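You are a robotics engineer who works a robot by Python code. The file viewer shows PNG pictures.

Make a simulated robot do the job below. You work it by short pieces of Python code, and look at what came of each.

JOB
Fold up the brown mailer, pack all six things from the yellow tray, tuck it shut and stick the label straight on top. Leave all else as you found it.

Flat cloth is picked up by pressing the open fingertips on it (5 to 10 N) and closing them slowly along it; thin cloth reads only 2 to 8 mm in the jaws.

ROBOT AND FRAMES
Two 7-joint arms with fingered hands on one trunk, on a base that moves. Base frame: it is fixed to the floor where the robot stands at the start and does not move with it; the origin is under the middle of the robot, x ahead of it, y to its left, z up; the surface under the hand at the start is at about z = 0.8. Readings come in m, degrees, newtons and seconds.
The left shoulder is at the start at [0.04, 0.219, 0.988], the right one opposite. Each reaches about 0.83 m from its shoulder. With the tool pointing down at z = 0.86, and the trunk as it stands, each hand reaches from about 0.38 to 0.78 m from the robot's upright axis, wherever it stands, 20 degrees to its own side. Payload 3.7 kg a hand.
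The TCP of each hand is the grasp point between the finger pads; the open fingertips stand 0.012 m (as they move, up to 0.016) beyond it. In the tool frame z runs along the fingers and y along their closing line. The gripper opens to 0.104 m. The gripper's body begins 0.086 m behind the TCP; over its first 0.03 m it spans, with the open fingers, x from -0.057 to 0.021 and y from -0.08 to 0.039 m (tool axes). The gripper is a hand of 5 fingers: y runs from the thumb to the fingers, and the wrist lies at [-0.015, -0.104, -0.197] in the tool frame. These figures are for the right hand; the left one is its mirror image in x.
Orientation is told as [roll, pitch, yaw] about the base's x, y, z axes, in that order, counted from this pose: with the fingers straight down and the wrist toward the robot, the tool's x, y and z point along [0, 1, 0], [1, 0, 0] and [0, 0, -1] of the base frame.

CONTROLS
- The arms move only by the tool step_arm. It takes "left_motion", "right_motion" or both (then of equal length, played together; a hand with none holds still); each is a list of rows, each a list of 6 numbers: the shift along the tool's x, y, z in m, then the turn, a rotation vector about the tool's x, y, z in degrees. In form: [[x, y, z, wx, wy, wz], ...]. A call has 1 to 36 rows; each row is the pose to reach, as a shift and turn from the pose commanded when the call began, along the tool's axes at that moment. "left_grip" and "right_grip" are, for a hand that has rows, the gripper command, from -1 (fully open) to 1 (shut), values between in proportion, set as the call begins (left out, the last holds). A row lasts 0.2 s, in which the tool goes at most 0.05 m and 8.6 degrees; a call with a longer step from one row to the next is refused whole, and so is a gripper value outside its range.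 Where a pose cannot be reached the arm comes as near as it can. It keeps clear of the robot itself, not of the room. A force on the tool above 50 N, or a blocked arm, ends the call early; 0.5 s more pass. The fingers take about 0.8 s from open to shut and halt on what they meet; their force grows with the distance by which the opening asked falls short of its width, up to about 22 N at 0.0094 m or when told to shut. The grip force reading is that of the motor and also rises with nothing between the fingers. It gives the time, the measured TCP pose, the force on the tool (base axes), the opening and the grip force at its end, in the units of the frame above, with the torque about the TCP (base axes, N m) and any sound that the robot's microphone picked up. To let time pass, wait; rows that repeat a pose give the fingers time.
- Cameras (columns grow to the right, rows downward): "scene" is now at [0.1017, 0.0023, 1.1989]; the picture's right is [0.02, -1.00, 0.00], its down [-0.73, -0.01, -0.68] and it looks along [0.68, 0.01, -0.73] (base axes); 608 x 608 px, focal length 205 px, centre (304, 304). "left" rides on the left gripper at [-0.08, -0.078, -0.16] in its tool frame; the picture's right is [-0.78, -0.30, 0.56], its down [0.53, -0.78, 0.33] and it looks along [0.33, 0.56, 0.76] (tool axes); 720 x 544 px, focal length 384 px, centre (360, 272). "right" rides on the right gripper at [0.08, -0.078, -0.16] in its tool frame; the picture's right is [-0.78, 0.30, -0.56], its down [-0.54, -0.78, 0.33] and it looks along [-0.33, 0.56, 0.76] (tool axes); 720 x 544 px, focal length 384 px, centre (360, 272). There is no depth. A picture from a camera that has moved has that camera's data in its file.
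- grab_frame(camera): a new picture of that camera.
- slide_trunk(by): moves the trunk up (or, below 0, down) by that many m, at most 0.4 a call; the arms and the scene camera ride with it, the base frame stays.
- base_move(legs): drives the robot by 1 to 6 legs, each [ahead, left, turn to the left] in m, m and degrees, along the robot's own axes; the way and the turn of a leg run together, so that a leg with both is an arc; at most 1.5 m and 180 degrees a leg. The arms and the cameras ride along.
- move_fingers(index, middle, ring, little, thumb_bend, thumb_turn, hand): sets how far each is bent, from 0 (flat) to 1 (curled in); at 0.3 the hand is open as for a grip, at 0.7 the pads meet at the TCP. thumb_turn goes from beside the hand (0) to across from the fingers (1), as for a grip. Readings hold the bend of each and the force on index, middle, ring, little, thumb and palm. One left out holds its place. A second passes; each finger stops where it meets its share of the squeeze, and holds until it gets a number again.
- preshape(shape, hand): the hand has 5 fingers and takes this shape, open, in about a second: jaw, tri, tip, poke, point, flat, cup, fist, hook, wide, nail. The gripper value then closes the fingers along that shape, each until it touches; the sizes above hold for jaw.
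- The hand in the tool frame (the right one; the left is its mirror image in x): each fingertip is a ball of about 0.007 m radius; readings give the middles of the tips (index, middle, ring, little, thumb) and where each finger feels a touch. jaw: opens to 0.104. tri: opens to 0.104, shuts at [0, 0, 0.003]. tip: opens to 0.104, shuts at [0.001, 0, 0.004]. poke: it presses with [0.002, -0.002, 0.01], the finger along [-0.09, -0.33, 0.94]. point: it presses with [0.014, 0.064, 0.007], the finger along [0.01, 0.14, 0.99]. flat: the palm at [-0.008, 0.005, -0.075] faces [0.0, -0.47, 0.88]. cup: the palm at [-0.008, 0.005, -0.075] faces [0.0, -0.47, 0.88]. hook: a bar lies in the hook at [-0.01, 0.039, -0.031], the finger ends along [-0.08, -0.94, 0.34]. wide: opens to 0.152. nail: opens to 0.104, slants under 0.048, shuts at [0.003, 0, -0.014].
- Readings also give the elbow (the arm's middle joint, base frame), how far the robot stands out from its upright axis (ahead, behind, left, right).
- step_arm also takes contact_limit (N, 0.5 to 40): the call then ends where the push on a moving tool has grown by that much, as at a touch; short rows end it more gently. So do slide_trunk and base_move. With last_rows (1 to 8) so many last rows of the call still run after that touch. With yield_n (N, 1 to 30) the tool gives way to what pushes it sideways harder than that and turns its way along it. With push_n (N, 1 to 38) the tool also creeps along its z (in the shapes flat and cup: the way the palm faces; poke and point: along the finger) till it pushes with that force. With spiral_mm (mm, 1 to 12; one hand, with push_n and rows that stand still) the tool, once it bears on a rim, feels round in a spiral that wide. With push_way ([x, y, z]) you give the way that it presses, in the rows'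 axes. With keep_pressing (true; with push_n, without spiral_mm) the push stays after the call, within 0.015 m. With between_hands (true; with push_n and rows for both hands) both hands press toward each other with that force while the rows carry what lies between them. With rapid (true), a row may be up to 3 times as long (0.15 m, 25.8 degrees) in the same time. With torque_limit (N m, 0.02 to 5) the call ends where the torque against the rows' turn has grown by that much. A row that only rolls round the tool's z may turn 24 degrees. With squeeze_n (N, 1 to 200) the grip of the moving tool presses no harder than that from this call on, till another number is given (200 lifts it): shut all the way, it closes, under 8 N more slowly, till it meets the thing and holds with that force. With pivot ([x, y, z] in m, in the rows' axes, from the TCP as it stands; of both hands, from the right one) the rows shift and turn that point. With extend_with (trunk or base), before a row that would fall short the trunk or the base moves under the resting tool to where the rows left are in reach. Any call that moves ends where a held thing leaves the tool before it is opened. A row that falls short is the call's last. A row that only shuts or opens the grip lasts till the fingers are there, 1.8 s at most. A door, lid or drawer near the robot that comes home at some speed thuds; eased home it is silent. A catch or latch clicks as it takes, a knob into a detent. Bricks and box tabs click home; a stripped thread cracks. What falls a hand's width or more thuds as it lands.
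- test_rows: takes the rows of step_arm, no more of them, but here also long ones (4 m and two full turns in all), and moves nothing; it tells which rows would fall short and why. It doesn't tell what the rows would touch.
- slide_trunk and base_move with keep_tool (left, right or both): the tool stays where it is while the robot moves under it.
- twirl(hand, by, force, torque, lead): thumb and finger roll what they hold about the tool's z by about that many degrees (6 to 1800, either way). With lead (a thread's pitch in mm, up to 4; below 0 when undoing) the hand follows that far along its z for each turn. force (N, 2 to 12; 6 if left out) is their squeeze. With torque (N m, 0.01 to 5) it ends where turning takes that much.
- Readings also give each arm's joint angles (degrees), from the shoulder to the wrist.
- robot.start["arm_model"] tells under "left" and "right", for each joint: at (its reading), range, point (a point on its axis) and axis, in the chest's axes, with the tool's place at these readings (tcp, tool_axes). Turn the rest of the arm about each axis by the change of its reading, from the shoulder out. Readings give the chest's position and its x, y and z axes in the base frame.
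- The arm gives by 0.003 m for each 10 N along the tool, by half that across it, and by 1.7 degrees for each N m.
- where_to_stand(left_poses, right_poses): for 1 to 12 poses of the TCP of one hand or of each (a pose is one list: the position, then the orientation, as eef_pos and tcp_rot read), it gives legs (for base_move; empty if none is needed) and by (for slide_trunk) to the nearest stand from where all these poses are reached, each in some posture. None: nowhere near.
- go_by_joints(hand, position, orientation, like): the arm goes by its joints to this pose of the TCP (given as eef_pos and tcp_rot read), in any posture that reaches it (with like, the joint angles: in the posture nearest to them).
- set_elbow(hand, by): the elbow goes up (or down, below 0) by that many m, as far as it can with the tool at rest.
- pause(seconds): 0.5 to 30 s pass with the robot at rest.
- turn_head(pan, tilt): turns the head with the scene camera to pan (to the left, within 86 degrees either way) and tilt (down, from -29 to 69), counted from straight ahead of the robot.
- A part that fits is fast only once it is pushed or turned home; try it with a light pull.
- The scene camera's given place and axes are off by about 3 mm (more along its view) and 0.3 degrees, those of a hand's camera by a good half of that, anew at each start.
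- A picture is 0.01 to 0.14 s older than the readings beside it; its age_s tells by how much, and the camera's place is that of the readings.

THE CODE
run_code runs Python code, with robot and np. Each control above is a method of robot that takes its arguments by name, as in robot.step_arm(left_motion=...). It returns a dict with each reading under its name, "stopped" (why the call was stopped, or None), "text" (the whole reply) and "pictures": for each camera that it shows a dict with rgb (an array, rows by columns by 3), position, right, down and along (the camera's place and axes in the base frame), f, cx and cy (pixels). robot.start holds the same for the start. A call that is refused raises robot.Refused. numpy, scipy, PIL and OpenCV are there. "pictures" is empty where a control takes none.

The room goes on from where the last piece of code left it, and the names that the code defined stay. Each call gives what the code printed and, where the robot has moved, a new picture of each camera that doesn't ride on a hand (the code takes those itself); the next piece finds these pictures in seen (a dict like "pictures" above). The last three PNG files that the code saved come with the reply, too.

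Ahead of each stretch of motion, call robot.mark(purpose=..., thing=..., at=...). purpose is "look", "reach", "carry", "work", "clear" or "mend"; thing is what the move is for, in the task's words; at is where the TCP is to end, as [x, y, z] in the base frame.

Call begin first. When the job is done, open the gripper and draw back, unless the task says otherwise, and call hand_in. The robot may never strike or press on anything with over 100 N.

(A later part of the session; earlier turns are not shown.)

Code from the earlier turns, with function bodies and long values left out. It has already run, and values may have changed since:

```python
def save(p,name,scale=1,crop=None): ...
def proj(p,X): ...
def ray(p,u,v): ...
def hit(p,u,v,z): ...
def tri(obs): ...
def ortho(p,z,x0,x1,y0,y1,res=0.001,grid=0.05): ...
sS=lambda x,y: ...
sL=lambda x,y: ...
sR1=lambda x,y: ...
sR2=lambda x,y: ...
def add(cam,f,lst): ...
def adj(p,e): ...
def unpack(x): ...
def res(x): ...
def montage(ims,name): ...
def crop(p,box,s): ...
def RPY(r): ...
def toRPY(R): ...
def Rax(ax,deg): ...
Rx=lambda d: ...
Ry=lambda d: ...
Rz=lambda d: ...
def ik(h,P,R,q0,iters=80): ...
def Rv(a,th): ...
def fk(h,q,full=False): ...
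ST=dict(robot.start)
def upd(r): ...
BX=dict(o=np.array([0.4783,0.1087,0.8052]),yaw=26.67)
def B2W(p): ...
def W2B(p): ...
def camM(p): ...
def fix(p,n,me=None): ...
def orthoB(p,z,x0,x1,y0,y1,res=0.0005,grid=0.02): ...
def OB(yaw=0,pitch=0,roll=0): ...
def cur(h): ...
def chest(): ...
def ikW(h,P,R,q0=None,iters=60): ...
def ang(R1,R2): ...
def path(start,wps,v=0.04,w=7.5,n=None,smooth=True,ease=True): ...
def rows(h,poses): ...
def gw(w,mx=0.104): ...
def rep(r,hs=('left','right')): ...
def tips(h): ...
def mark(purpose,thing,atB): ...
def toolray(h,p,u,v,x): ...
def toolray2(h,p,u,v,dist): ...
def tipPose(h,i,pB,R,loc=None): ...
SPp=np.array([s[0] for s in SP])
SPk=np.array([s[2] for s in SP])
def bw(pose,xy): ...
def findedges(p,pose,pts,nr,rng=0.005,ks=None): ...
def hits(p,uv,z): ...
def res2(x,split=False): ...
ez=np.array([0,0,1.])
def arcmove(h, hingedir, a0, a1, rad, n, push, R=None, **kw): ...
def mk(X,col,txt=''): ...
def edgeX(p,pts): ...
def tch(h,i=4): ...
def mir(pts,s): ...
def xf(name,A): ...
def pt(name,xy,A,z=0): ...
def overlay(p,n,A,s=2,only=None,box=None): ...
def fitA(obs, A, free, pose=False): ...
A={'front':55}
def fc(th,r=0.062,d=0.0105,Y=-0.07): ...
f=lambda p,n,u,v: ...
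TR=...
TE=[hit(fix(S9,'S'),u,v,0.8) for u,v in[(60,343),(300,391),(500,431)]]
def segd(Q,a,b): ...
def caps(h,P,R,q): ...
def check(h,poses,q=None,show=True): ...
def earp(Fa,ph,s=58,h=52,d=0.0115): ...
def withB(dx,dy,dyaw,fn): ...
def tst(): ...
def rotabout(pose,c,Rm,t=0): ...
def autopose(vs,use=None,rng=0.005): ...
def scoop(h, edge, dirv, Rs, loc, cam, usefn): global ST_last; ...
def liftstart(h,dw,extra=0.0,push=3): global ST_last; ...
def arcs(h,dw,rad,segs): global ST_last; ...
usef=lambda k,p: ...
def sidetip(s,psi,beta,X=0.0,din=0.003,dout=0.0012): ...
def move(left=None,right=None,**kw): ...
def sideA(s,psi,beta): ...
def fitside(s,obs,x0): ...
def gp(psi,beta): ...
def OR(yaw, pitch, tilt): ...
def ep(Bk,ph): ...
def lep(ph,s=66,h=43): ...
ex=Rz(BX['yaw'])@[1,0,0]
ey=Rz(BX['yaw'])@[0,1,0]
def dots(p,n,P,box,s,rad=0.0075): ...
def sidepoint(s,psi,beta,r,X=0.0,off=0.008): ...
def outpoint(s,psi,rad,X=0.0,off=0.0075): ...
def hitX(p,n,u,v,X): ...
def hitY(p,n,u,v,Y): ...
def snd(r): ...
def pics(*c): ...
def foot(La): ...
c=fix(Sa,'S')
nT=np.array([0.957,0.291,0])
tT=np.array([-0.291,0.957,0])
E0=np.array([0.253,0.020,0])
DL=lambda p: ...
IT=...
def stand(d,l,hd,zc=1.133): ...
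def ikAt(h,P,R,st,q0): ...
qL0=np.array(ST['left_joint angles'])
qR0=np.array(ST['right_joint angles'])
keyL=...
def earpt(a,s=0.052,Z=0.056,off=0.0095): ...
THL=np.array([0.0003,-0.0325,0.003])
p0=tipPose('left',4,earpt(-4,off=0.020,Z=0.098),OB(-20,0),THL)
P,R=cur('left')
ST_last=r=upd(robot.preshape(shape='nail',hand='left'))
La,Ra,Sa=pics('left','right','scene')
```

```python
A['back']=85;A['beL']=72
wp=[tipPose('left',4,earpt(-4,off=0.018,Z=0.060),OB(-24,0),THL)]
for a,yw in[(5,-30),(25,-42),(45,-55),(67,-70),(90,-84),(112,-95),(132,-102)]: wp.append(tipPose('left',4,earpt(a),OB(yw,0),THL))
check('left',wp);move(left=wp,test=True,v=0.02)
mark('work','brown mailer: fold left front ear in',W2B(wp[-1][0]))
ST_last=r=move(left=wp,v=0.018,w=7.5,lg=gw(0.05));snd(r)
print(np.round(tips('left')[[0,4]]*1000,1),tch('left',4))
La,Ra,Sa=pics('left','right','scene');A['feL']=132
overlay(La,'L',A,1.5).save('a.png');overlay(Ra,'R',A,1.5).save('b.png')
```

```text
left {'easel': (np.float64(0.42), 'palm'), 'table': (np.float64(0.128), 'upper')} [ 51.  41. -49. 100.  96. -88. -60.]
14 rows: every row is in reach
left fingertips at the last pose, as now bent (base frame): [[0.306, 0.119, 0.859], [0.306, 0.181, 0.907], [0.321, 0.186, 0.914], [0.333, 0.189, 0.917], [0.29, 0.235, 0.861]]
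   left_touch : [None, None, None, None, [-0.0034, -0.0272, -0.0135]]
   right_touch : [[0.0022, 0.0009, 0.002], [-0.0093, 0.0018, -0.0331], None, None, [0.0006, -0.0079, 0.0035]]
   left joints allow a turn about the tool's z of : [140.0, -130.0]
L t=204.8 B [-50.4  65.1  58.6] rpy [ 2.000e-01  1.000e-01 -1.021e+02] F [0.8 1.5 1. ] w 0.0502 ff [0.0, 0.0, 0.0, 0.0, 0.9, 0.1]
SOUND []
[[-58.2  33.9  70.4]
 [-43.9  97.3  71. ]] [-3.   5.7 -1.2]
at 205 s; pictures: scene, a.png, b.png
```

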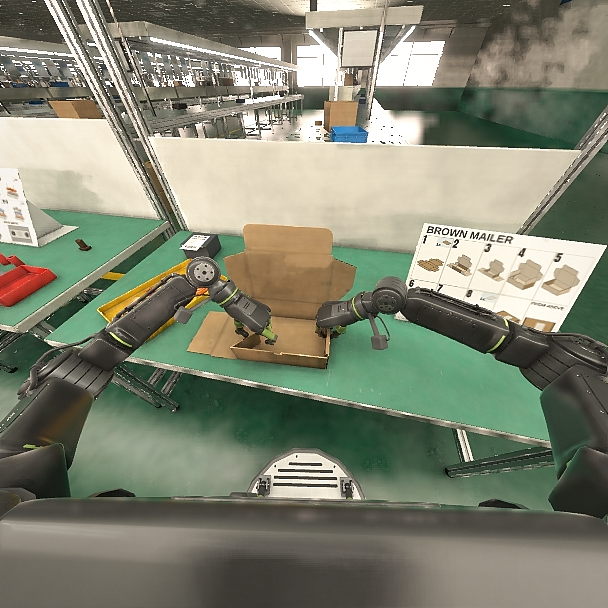

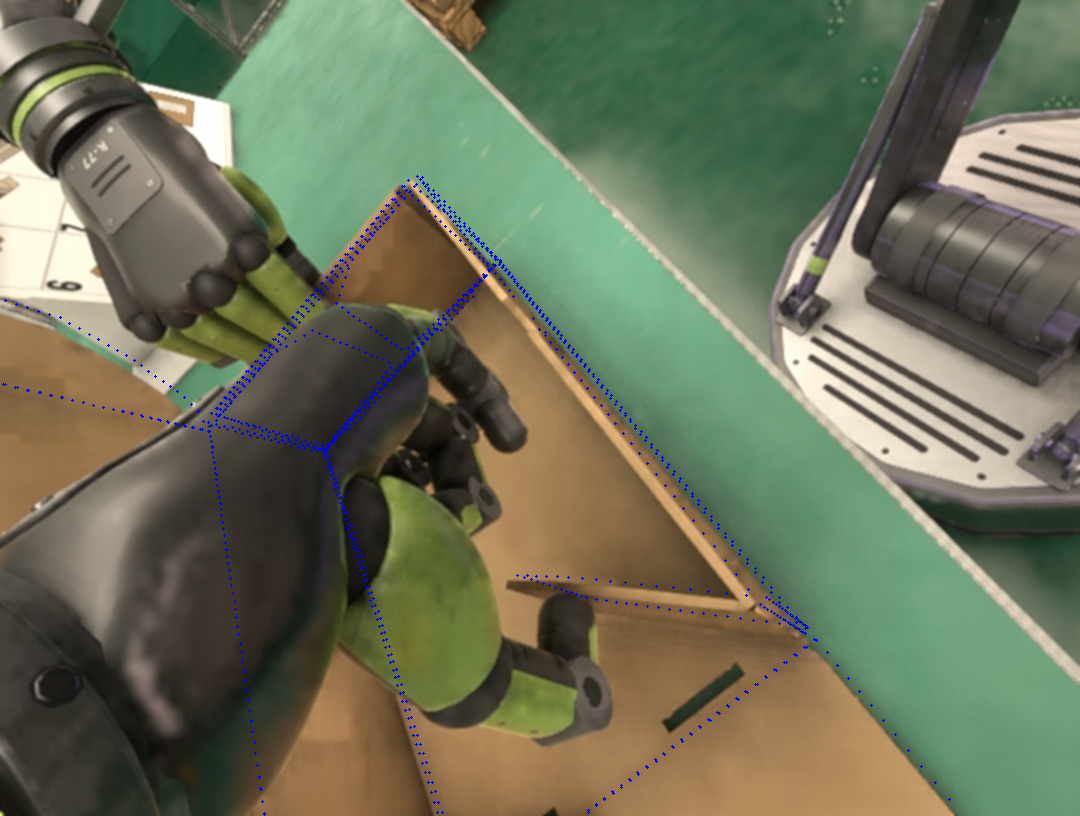

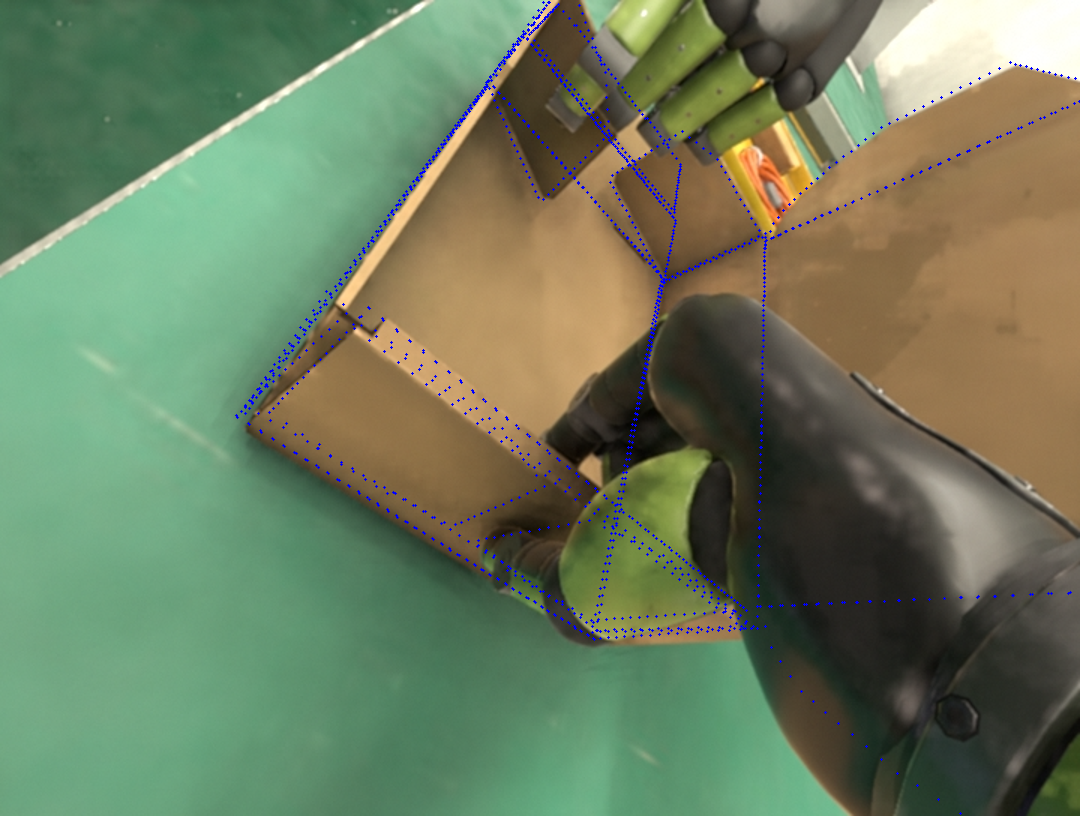

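```python
PL,RL=cur('left');PR,RR=cur('right')
mark('clear','brown mailer',[-0.018,-0.06,0.115])
ST_last=r=move(left=[(PL+ez*0.022,RL),(PL+ez*0.038+ey*0.02,RL),(B2W([-0.045,0.135,0.105]),OB(-95,0))],
               right=[(PR+ez*0.035,RR),(PR+ez*0.075,RR),(B2W([-0.018,-0.060,0.135]),OR(100,0,8))],v=0.026,rg=gw(0.036),lg=gw(0.042),squeeze_n=200);snd(r)
La,Ra,Sa=pics('left','right','scene');A['feL']=70
overlay(La,'L',A,1.5).save('a.png');overlay(Ra,'R',A,1.5).save('b.png');crop(Sa,(180,220,380,390),5).save('c.png')
```

```text
left joints allow a turn about the tool's z of : [130.0, -200.0]
   right joints allow a turn about the tool's z of : [170.0, -160.0]
L t=207.4 B [-46.1 134.6 104.3] rpy [ -0.4   0.3 -94.9] F [ 0.3 -0.6  0.4] w 0.042 ff [0.0, 0.0, 0.0, 0.0, 0.0, 0.0]
R t=207.4 B [-16.7 -59.9 118.2] rpy [-6.9  1.3 99.9] F [-0.8 -0.   0.3] w 0.0381 ff [0.0, 0.1, 0.1, 0.0, 0.0, 0.0]
SOUND []
at 207 s; pictures: scene, a.png, b.png, c.png
```

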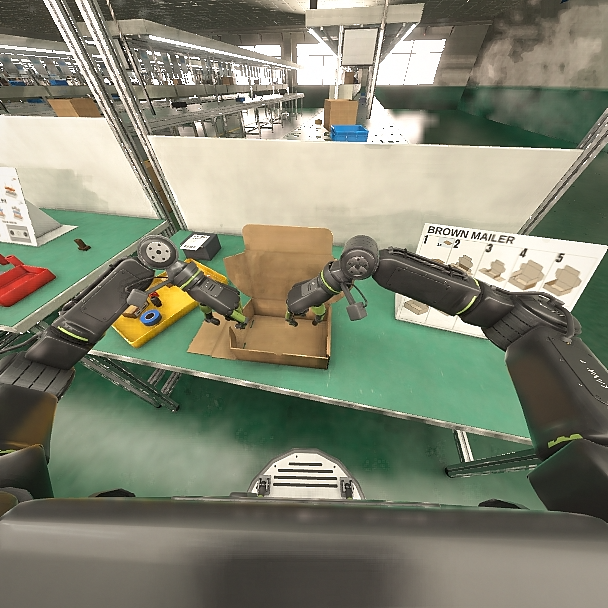

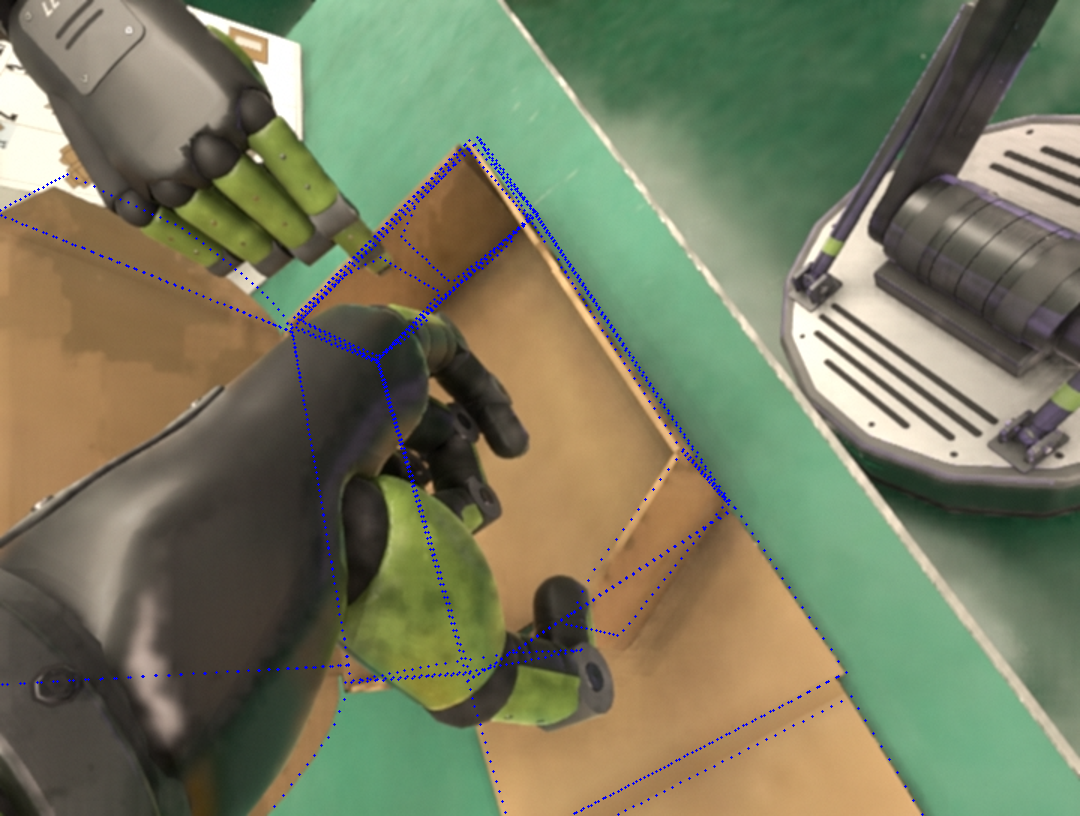

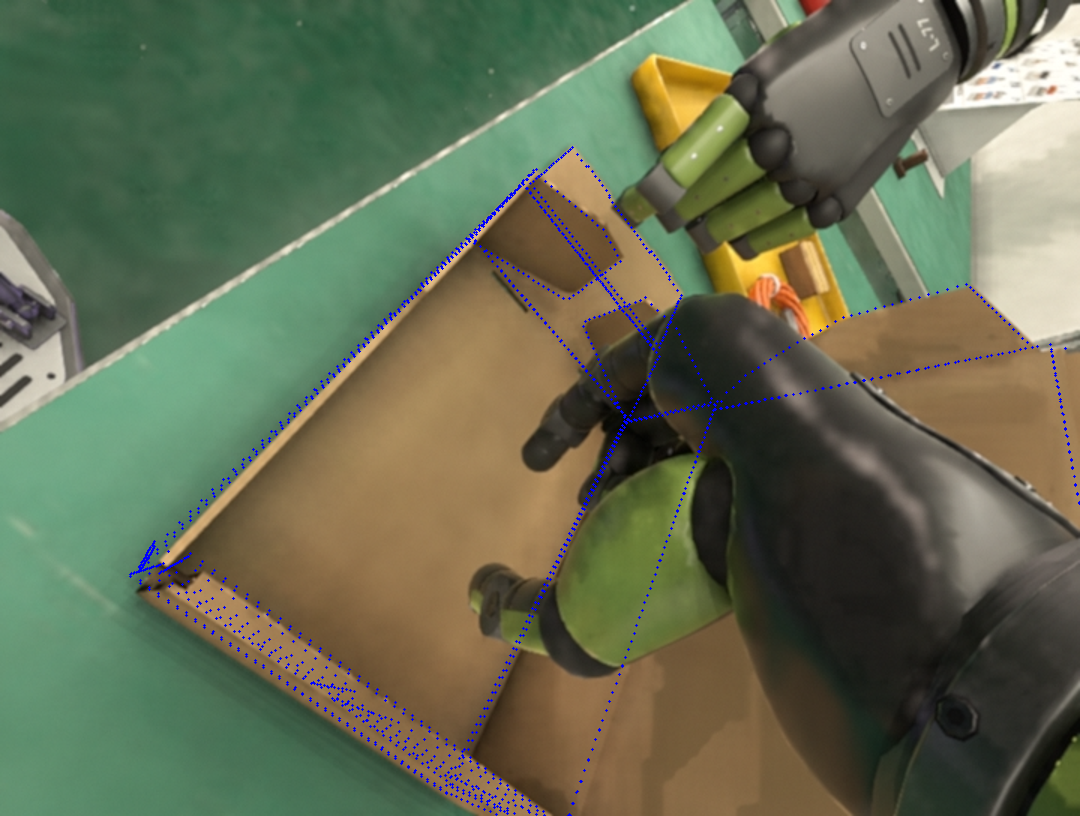

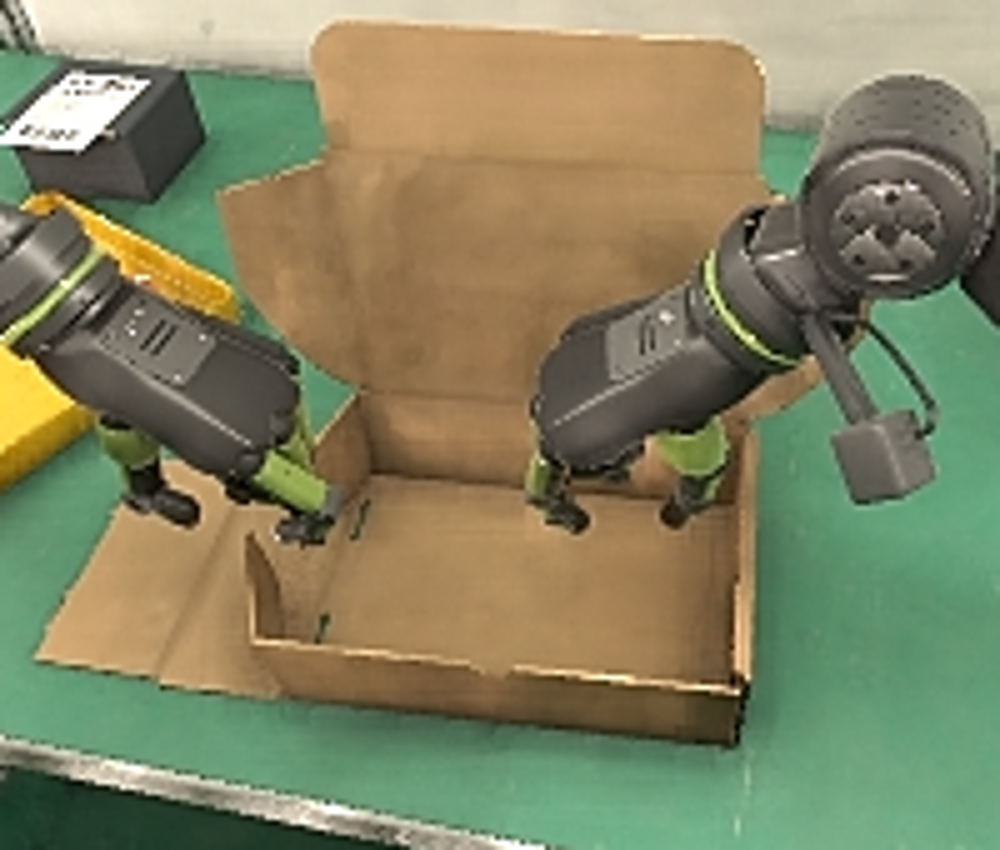

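```python
mark('reach','brown mailer: left side flap',[0.0,0.29,0.104])
ST_last=r=upd(robot.base_move(legs=[[0.01,0.244,-12.9]]));rep(r);snd(r)
print(ST['robot x, y, heading'],ST['chest position'])
La,Ra,Sa=pics('left','right','scene');A['feL']=67;A['beL']=71
overlay(La,'L',A,1.5).save('a.png');overlay(Ra,'R',A,1.5).save('b.png');overlay(Sa,'S',A,3.2,box=(100,200,450,400)).save('c.png')
```

```text
L t=209.7 B [  9.1 281.  104. ] rpy [-5.000e-01 -1.000e-01 -1.079e+02] F [ 0.7 -0.2  0.1] w 0.042 ff [0.0, 0.0, 0.0, 0.0, 0.0, 0.1]
R t=209.7 B [ -5.6  86.1 118.4] rpy [-6.9  1.3 86.8] F [-0.4 -0.2 -0.1] w 0.0387 ff [0.0, 0.0, 0.0, 0.1, 0.1, 0.0]
SOUND []
[-0.0773, 0.1014, 13.7] [-0.0773, 0.1042, 1.1336]
at 210 s; pictures: scene, a.png, b.png, c.png
```

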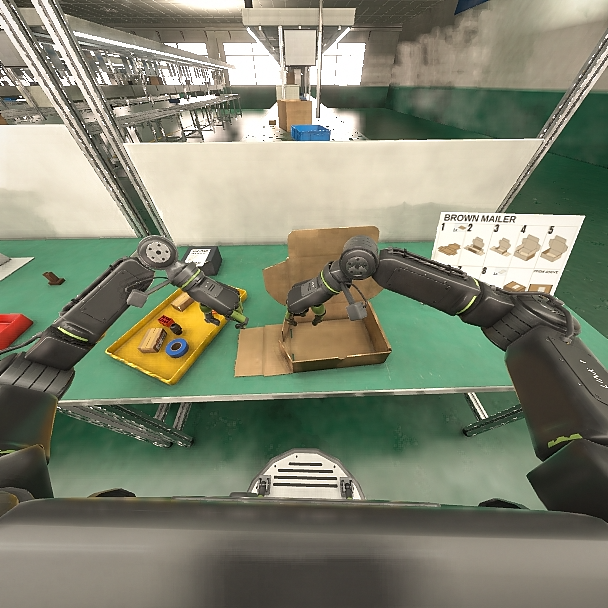

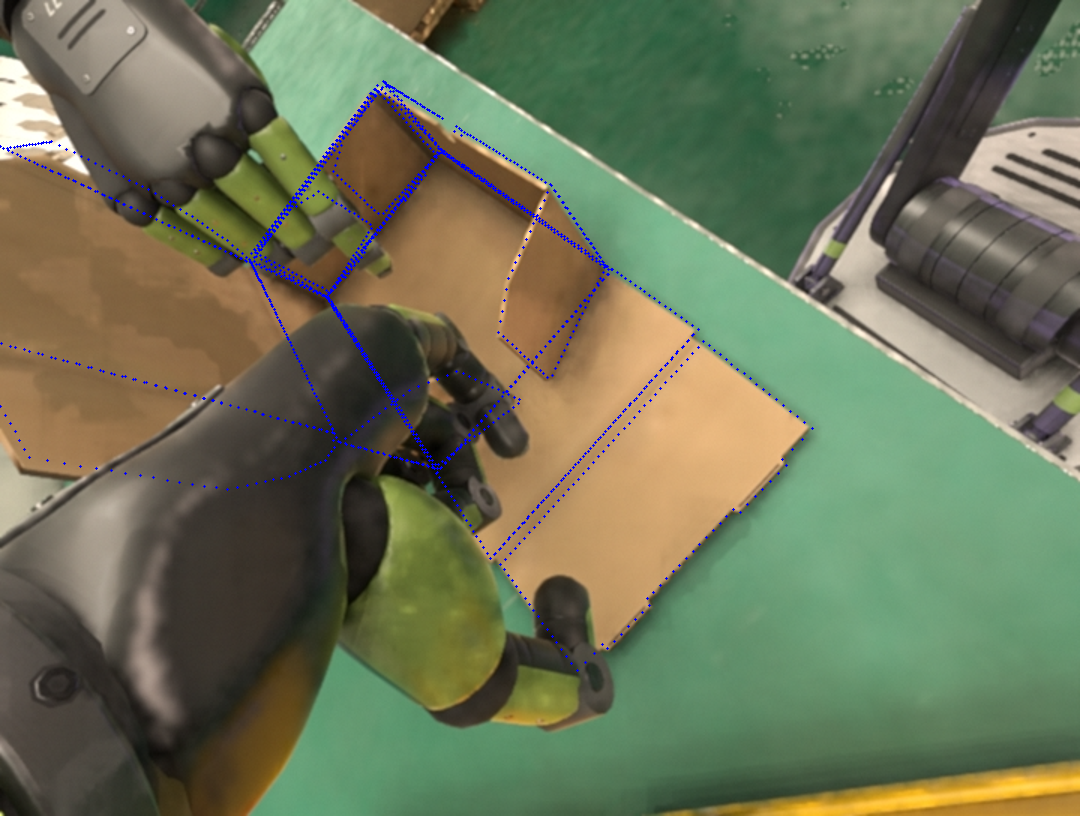

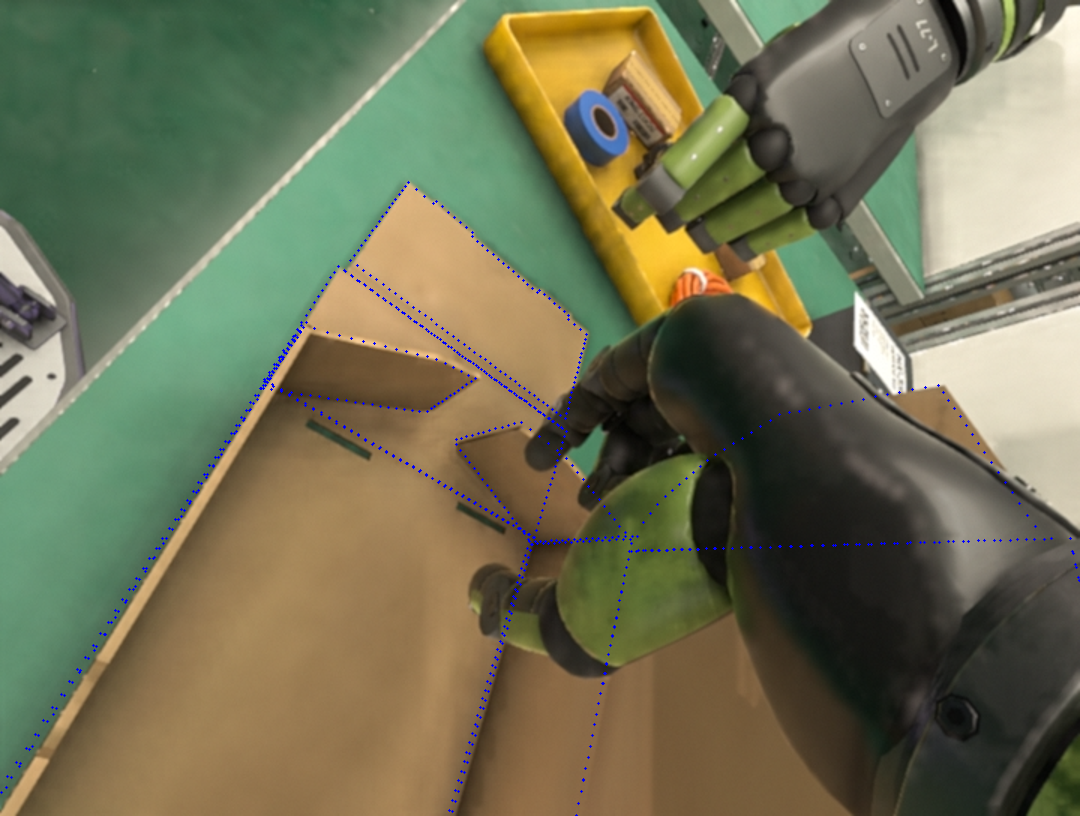

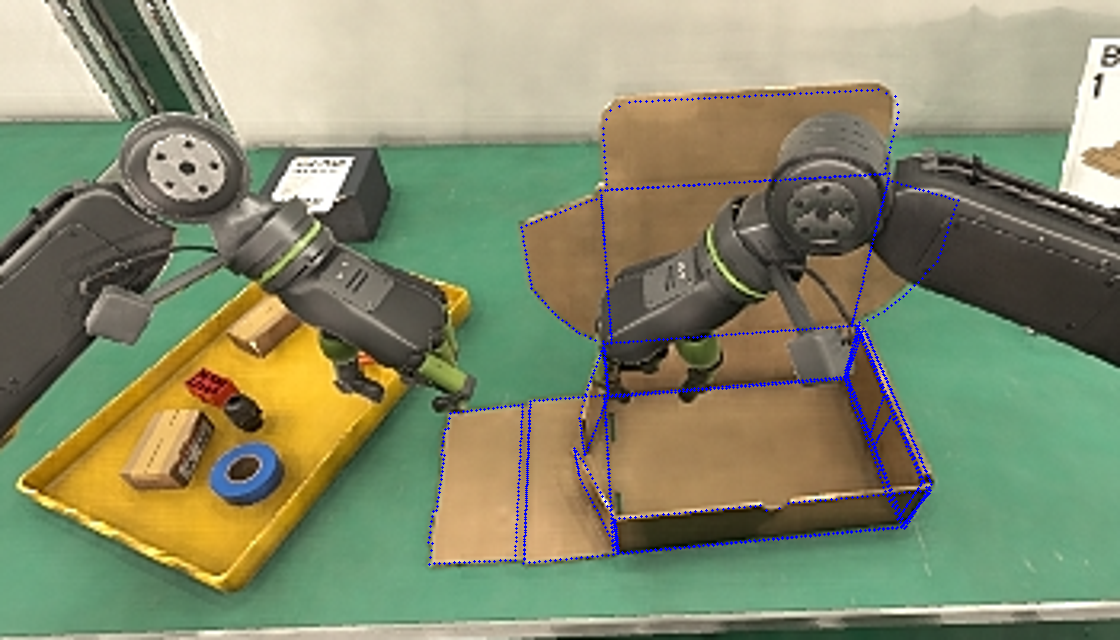

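```python
print(set(SPk), SPp.shape)
print([ (k,np.round(SPp[SPk==k].min(0)*1000),np.round(SPp[SPk==k].max(0)*1000)) for k in set(SPk)])
```

```text
{np.int64(0), np.int64(1), np.int64(2), np.int64(3), np.int64(4), np.int64(5), np.int64(6), np.int64(7), np.int64(8), np.int64(9), np.int64(10), np.int64(11), np.int64(12), np.int64(13), np.int64(14), np.int64(15), np.int64(16), np.int64(17), np.int64(18), np.int64(19), np.int64(20), np.int64(21), np.int64(22), np.int64(23)} (162, 2)
[(np.int64(0), array([-160., -111.]), array([-160.,  111.])), (np.int64(1), array([-158., -174.]), array([-154.,  174.])), (np.int64(2), array([-152., -201.]), array([-144.,  201.])), (np.int64(3), array([-135., -204.]), array([-97., 204.])), (np.int64(4), array([ -82., -274.]), array([-79., 274.])), (np.int64(5), array([ -76., -283.]), array([-65., 283.])), (np.int64(6), array([ -19., -283.]), array([ 19., 283.])), (np.int64(7), array([  65., -283.]), array([ 76., 283.])), (np.int64(8), array([  79., -274.]), array([ 82., 274.])), (np.int64(9), array([  97., -204.]), array([135., 204.])), (np.int64(10), array([ 144., -201.]), array([152., 201.])), (np.int64(11), array([ 154., -175.]), array([157., 175.])), (np.int64(12), array([ 239., -182.]), array([286., 182.])), (np.int64(13), array([ 297., -174.]), array([313., 174.])), (np.int64(14), array([ 330., -112.]), array([366., 112.])), (np.int64(15), array([392., -79.]), array([392.,  79.])), (np.int64(16), array([  34., -120.]), array([ 55., 120.])), (np.int64(17), array([  34., -124.]), array([ 55., 124.])), (np.int64(18), array([ -55., -120.]), array([-34., 120.])), (np.int64(19), array([ -55., -124.]), array([-34., 124.])), (np.int64(20), array([  27., -123.]), array([ 27., 123.])), (np.int64(21), array([  62., -123.]), array([ 62., 123.])),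 (np.int64(22), array([ -62., -123.]), array([-62., 123.])), (np.int64(23), array([ -27., -123.]), array([-27., 123.]))]
at 210 s; pictures: none, as the robot has not moved
```

```python
useL=lambda k,p:(k in(4,5,6,7,8) or k>=16) and p[1]>0
autopose([(La,'L'),(Ra,'R')],useL)
ex=Rz(BX['yaw'])@[1,0,0];ey=Rz(BX['yaw'])@[0,1,0]
MID=np.array([-0.011,0.059,0.004]);RH=OR(90,0,0)
wp=[tipPose('right',1,[0,y,z],RH,MID) for y,z in[(0.176,0.085),(0.177,0.048),(0.150,0.030),(0.122,0.016),(0.116,0.011)]]
check('right',wp)
mark('reach','brown mailer: left ears',W2B(wp[1][0]))
ST_last=r=upd(robot.preshape(shape='jaw',hand='right'));print(ST['right_fingertips'],np.round(tips('right')*1000),np.round(tips('left')*1000))
mark('work','brown mailer: hold left ears in',W2B(wp[-1][0]))
ST_last=r=move(right=wp,v=0.02);snd(r)
print(np.round(tips('right')*1000,1))
La,Ra,Sa=pics('left','right','scene');A['feL']=110;A['beL']=110
overlay(La,'L',A,1.5).save('a.png');overlay(Ra,'R',A,1.5).save('b.png')
```

```text
pose {'o': array([0.37331649, 0.13646883, 0.803     ]), 'yaw': np.float64(21.317100026827354)} 30 res mm 0.55
right {'easel': (np.float64(0.293), 'fore'), 'table': (np.float64(0.088), 'palm')} [ 64.  31. -76.  94.  92. -63. -43.]
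[[0.0064, 0.0563, 0.0047], [-0.0121, 0.0507, 0.0036], [-0.0265, 0.0501, 0.0014], [-0.043, 0.0495, -0.0171], [0.0002, -0.059, 0.0021]] [[-12. 140. 112.]
 [  6. 133. 116.]
 [ 20. 132. 120.]
 [ 34. 131. 140.]
 [-14.  25. 118.]] [[ -1. 252. 119.]
 [ 18. 280. 152.]
 [ 35. 277. 161.]
 [ 46. 274. 167.]
 [ 17. 307. 121.]]
   right_touch : [[0.0125, 0.0339, -0.0483], None, None, [-0.0513, 0.0312, -0.053], None]
   right joints allow a turn about the tool's z of : [190.0, -140.0]
R t=212.9 B [-9.9 54.7 14.6] rpy [ 0.   0.2 90. ] F [0.5 0.4 0.9] w 0.1011 ff [0.3, 0.1, 0.0, 0.5, 0.0, 0.0]
SOUND []
[[-15.9 116.3  13.2]
 [  0.6 113.9  11.6]
 [ 17.1 113.1  15. ]
 [ 32.6 113.3  34.5]
 [ -9.6  -5.6  13.3]]
at 213 s; pictures: scene, a.png, b.png
```

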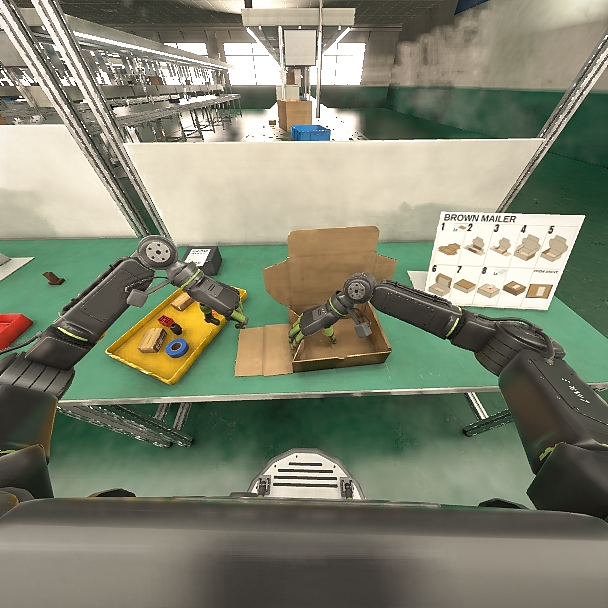

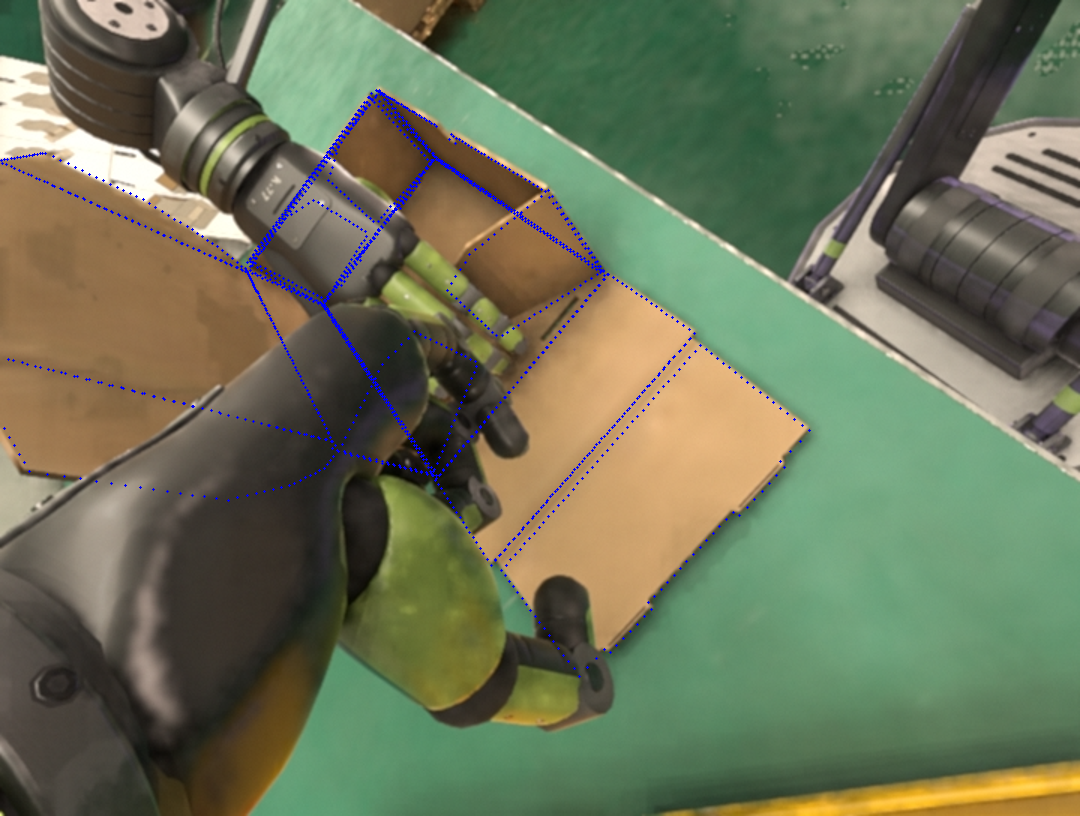

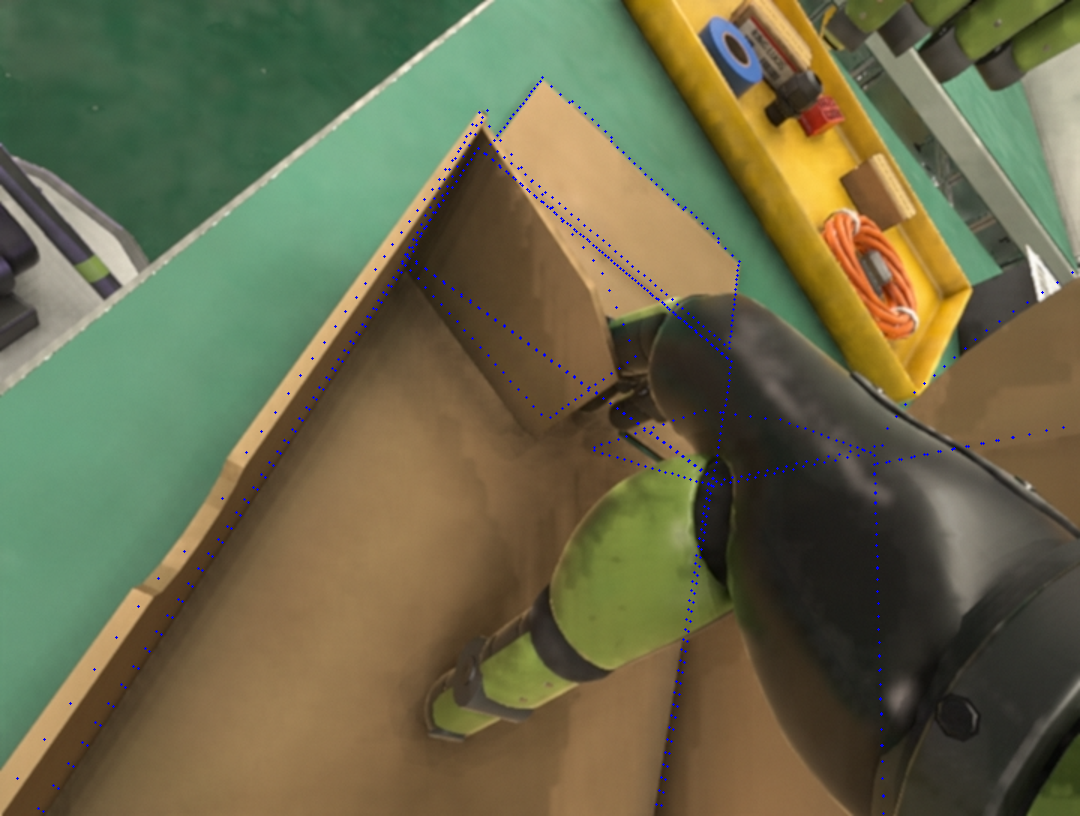

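```python
P,R=cur('right');T=P-ex*0.004+ey*0.005
mark('work','brown mailer: hold base down',W2B(T-ez*0.005))
ST_last=r=move(right=[(P+(T-P)*0.6-ez*0.001,R),(T-ez*0.003,R),(T-ez*0.005,R),(T-ez*0.005,R),(T-ez*0.005,R)],raw=True,push_n=20,keep_pressing=True);snd(r)
print(np.round(tips('right')*1000,1))
THN_L=np.array([-0.0017,-0.0291,-0.0154]);RsL=OB(-108,5)
pre=tipPose('left',4,[0.0,0.296,0.020],RsL,THN_L)
mark('reach','brown mailer: left side flap',W2B(pre[0]))
ST_last=r=upd(robot.move_fingers(index=1.0,hand='left'));print(ST['left_fingertips'])
THN_L=np.array(ST['left_fingertips'][4]);pre=tipPose('left',4,[0.0,0.296,0.016],RsL,THN_L)
check('left',[pre])
ST_last=r=move(left=[pre],v=0.03);print(np.round(tips('left')*1000,1))
La,Ra,Sa=pics('left','right','scene')
overlay(La,'L',A,1.5).save('a.png');overlay(Ra,'R',A,1.5).save('b.png')
```

```text
left_mean force : [-0.44, 0.21, 0.23]
   right_mean force : [1.85, -4.47, 20.41]
   right_still pressing with : 20
   right_touch : [[0.0148, 0.0322, -0.0552], [-0.0078, 0.0589, 0.0115], None, [-0.0509, 0.0271, -0.0568], [-0.0005, -0.0596, 0.0078]]
   right joints allow a turn about the tool's z of : [120.0, -140.0]
R t=214.6 B [-13.   61.    9.4] rpy [-0.8 -1.9 89.7] F [-0.3 -5.5 21.9] w 0.0941 ff [0.4, 20.6, 0.1, 0.3, 1.5, 0.0]
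SOUND []
[[-18.4 118.2   8.7]
 [ -1.8 118.7   7.7]
 [ 14.3 119.2  12.3]
 [ 28.9 116.6  30.4]
 [-13.8   0.8   6.2]]
[[-0.0061, 0.0, -0.0287], [0.0082, -0.0038, -0.0466], [0.0247, -0.0072, -0.0553], [0.0359, -0.0074, -0.062], [-0.0016, -0.0288, -0.0152]]
left {'easel': (np.float64(0.579), 'palm'), 'table': (np.float64(0.07), 'palm')} [ 42.  48. -47. 101.  89. -82. -61.]
   right_still pressing with : 20
   right_touch : [[0.009, 0.0531, 0.0112], [-0.0075, 0.0619, 0.0111], None, [-0.0506, 0.0272, -0.0583], [0.0026, -0.0616, 0.0083]]
   left joints allow a turn about the tool's z of : [140.0, -160.0]
L t=218.4 B [ -5.9 268.5  -1.8] rpy [   0.     4.7 -108.1] F [-0.5  0.4  0.4] w 0.0347 ff [0.0, 0.1, 0.0, 0.1, 0.1, 0.1]
[[-10.9 269.7  56.4]
 [  1.9 266.   45. ]
 [ 18.4 263.4  53.9]
 [ 28.9 259.6  60.6]
 [  1.1 295.1  15.7]]
at 219 s; pictures: scene, a.png, b.png
```

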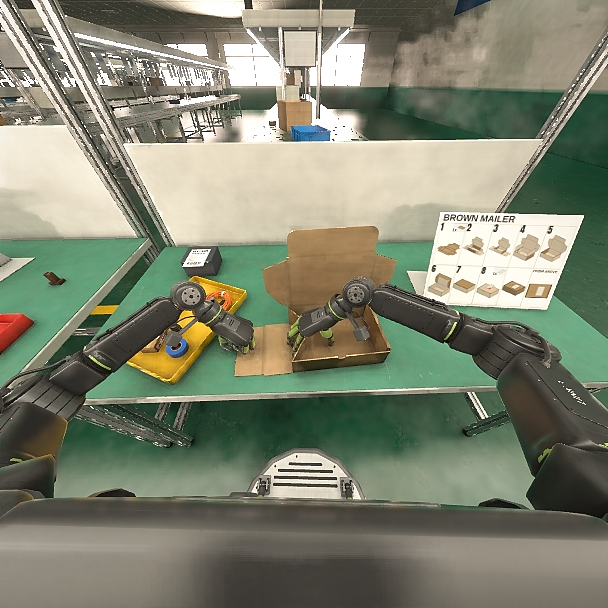

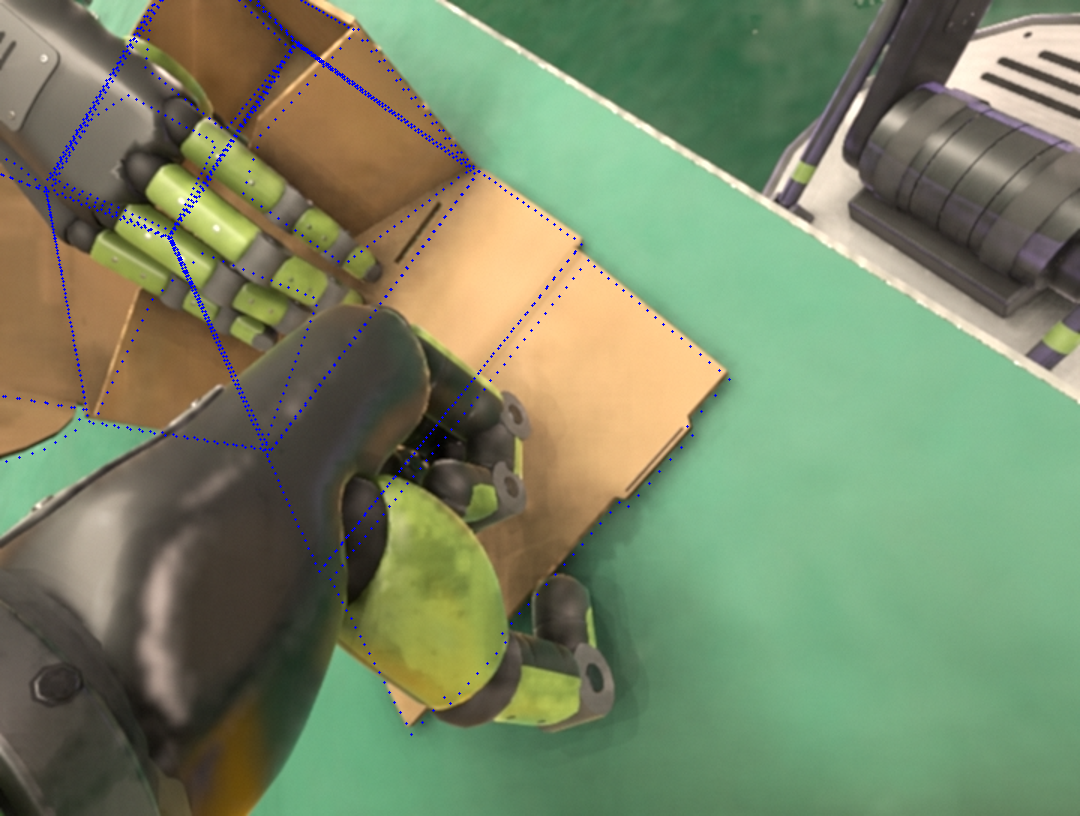

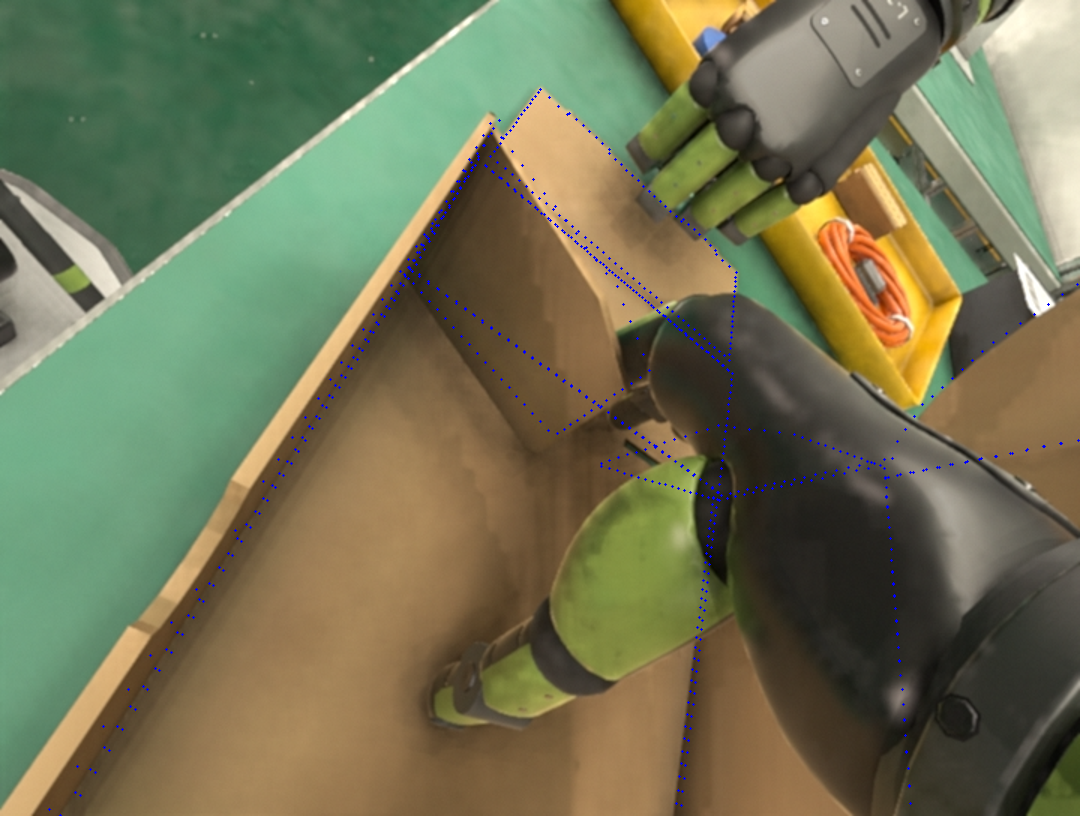

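```python
autopose([(La,'L')],useL)
mark('work','brown mailer: lift left side flap',[-0.006,0.258,-0.012])
p=scoop('left',[0.0,0.2835,0.0],[0,-1,0],RsL,THN_L,'L',useL)
print(ST['left_finger forces'],np.round(np.array(ST['left_ft_force'])@Rz(BX['yaw']),1))
crop(p,(300,300,460,500),5).save('a.png')
```

```text
pose {'o': array([0.3725143 , 0.13413833, 0.803     ]), 'yaw': np.float64(21.268097422360754)} 9 res mm 0.13
STOPPED: stopped in row 9 (left hand): the force on the tool changed by as much as was asked; the commanded pose now lies on the row's line, as far along as the tool got
   right_still pressing with : 20
   right_touch : [[0.0137, 0.0308, -0.055], [-0.0076, 0.0621, 0.0109], None, [-0.0509, 0.0288, -0.0583], [0.003, -0.062, 0.0084]]
   left joints allow a turn about the tool's z of : [140.0, -170.0]
   stopped in row 9 (left hand) : the force on the tool changed by as much as was asked; the commanded pose now lies on the row's line, as far along as the tool got
L t=221.4 B [ -7.4 272.  -11.7] rpy [ 1.000e-01  5.200e+00 -1.081e+02] F [ 0.2  0.  -0.7] w 0.0347 ff [0.1, 0.0, 0.0, 0.0, 0.2, 0.0]
pose {'o': array([0.3727632 , 0.13500247, 0.803     ]), 'yaw': np.float64(21.283552638607812)} 10 res mm 0.17
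gap 14.2 [ -0.9 297.7   6. ]
   left_touch : [None, None, None, None, [0.0017, -0.0252, -0.008]]
   right_still pressing with : 20
   right_touch : [[0.0142, 0.0325, -0.0543], [-0.0081, 0.0621, 0.0113], None, [-0.0512, 0.0268, -0.0579], [0.0041, -0.0629, 0.007]]
   left joints allow a turn about the tool's z of : [150.0, -160.0]
L t=223.2 B [ -7.5 258.7 -13. ] rpy [   0.     5.2 -108. ] F [0.5 4.  2.8] w 0.0351 ff [0.0, 0.0, 0.0, 0.1, 5.9, 0.0]
pose {'o': array([0.37133072, 0.13454735, 0.803     ]), 'yaw': np.float64(21.187224791351213)} 12 res mm 0.15
gap 3.5 [  0.6 287.    3.4] [3.8 5.4 5.7]
[0.0, 0.0, 0.0, 0.1, 5.9, 0.0] [0.5 4.  2.8]
at 223 s; pictures: scene, a.png
```

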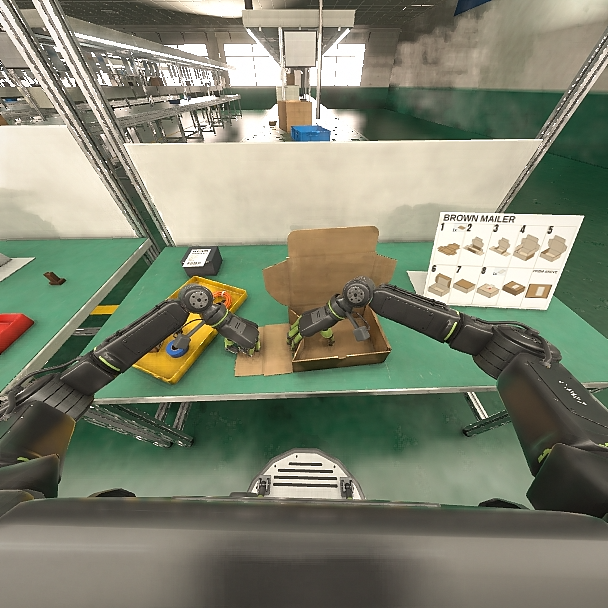

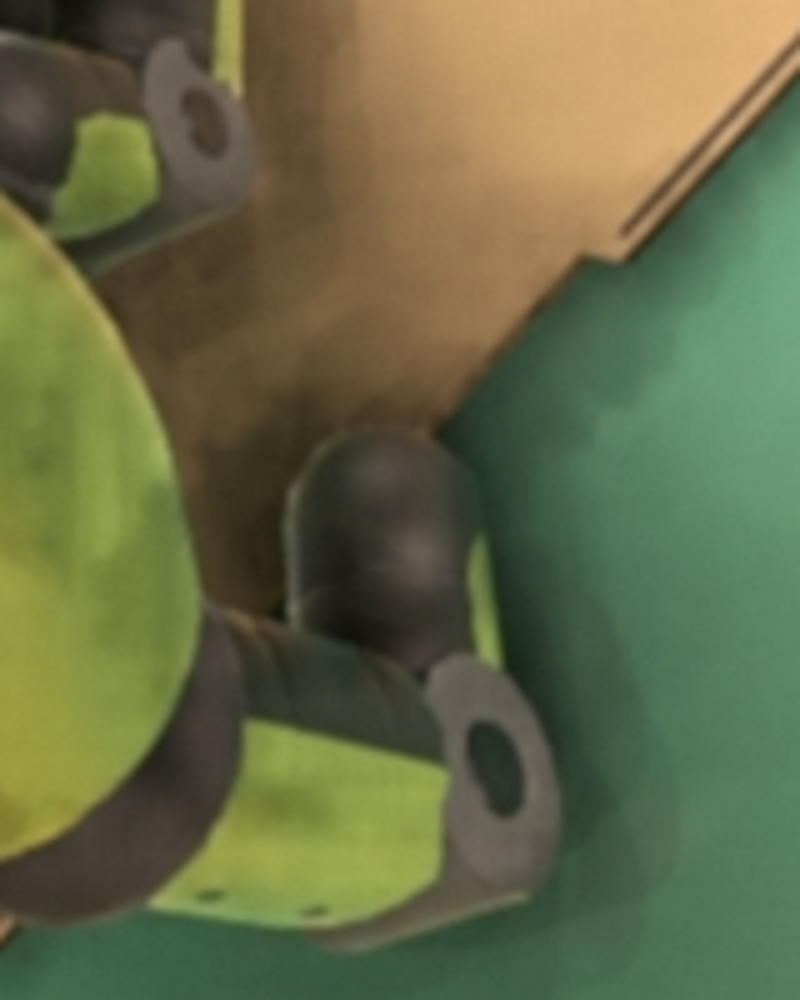

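```python
ex=Rz(BX['yaw'])@[1,0,0];ey=Rz(BX['yaw'])@[0,1,0]
ok=liftstart('left',-ey,0.0018)
print(ok)
if ok: ok=arcs('left',-ey,0.088,[(8,28,4,3)])
print(ok)
La,Ra=pics('left','right')
overlay(La,'L',A,1.5).save('a.png');overlay(Ra,'R',A,1.5).save('b.png')
```

```text
[  0.6 285.5  16.5] [-0.2  4.2  6.5] [0.1, 0.0, 0.0, 0.0, 5.9, 0.1] [0.1 4.1 0.6]
True
28 [2.000e-01 2.793e+02 4.560e+01] [2.4 5.  7. ] [0.0, 0.1, 0.0, 0.0, 8.6, 0.0] [0.5 6.5 0.6]
True
at 229 s; pictures: scene, a.png, b.png
```

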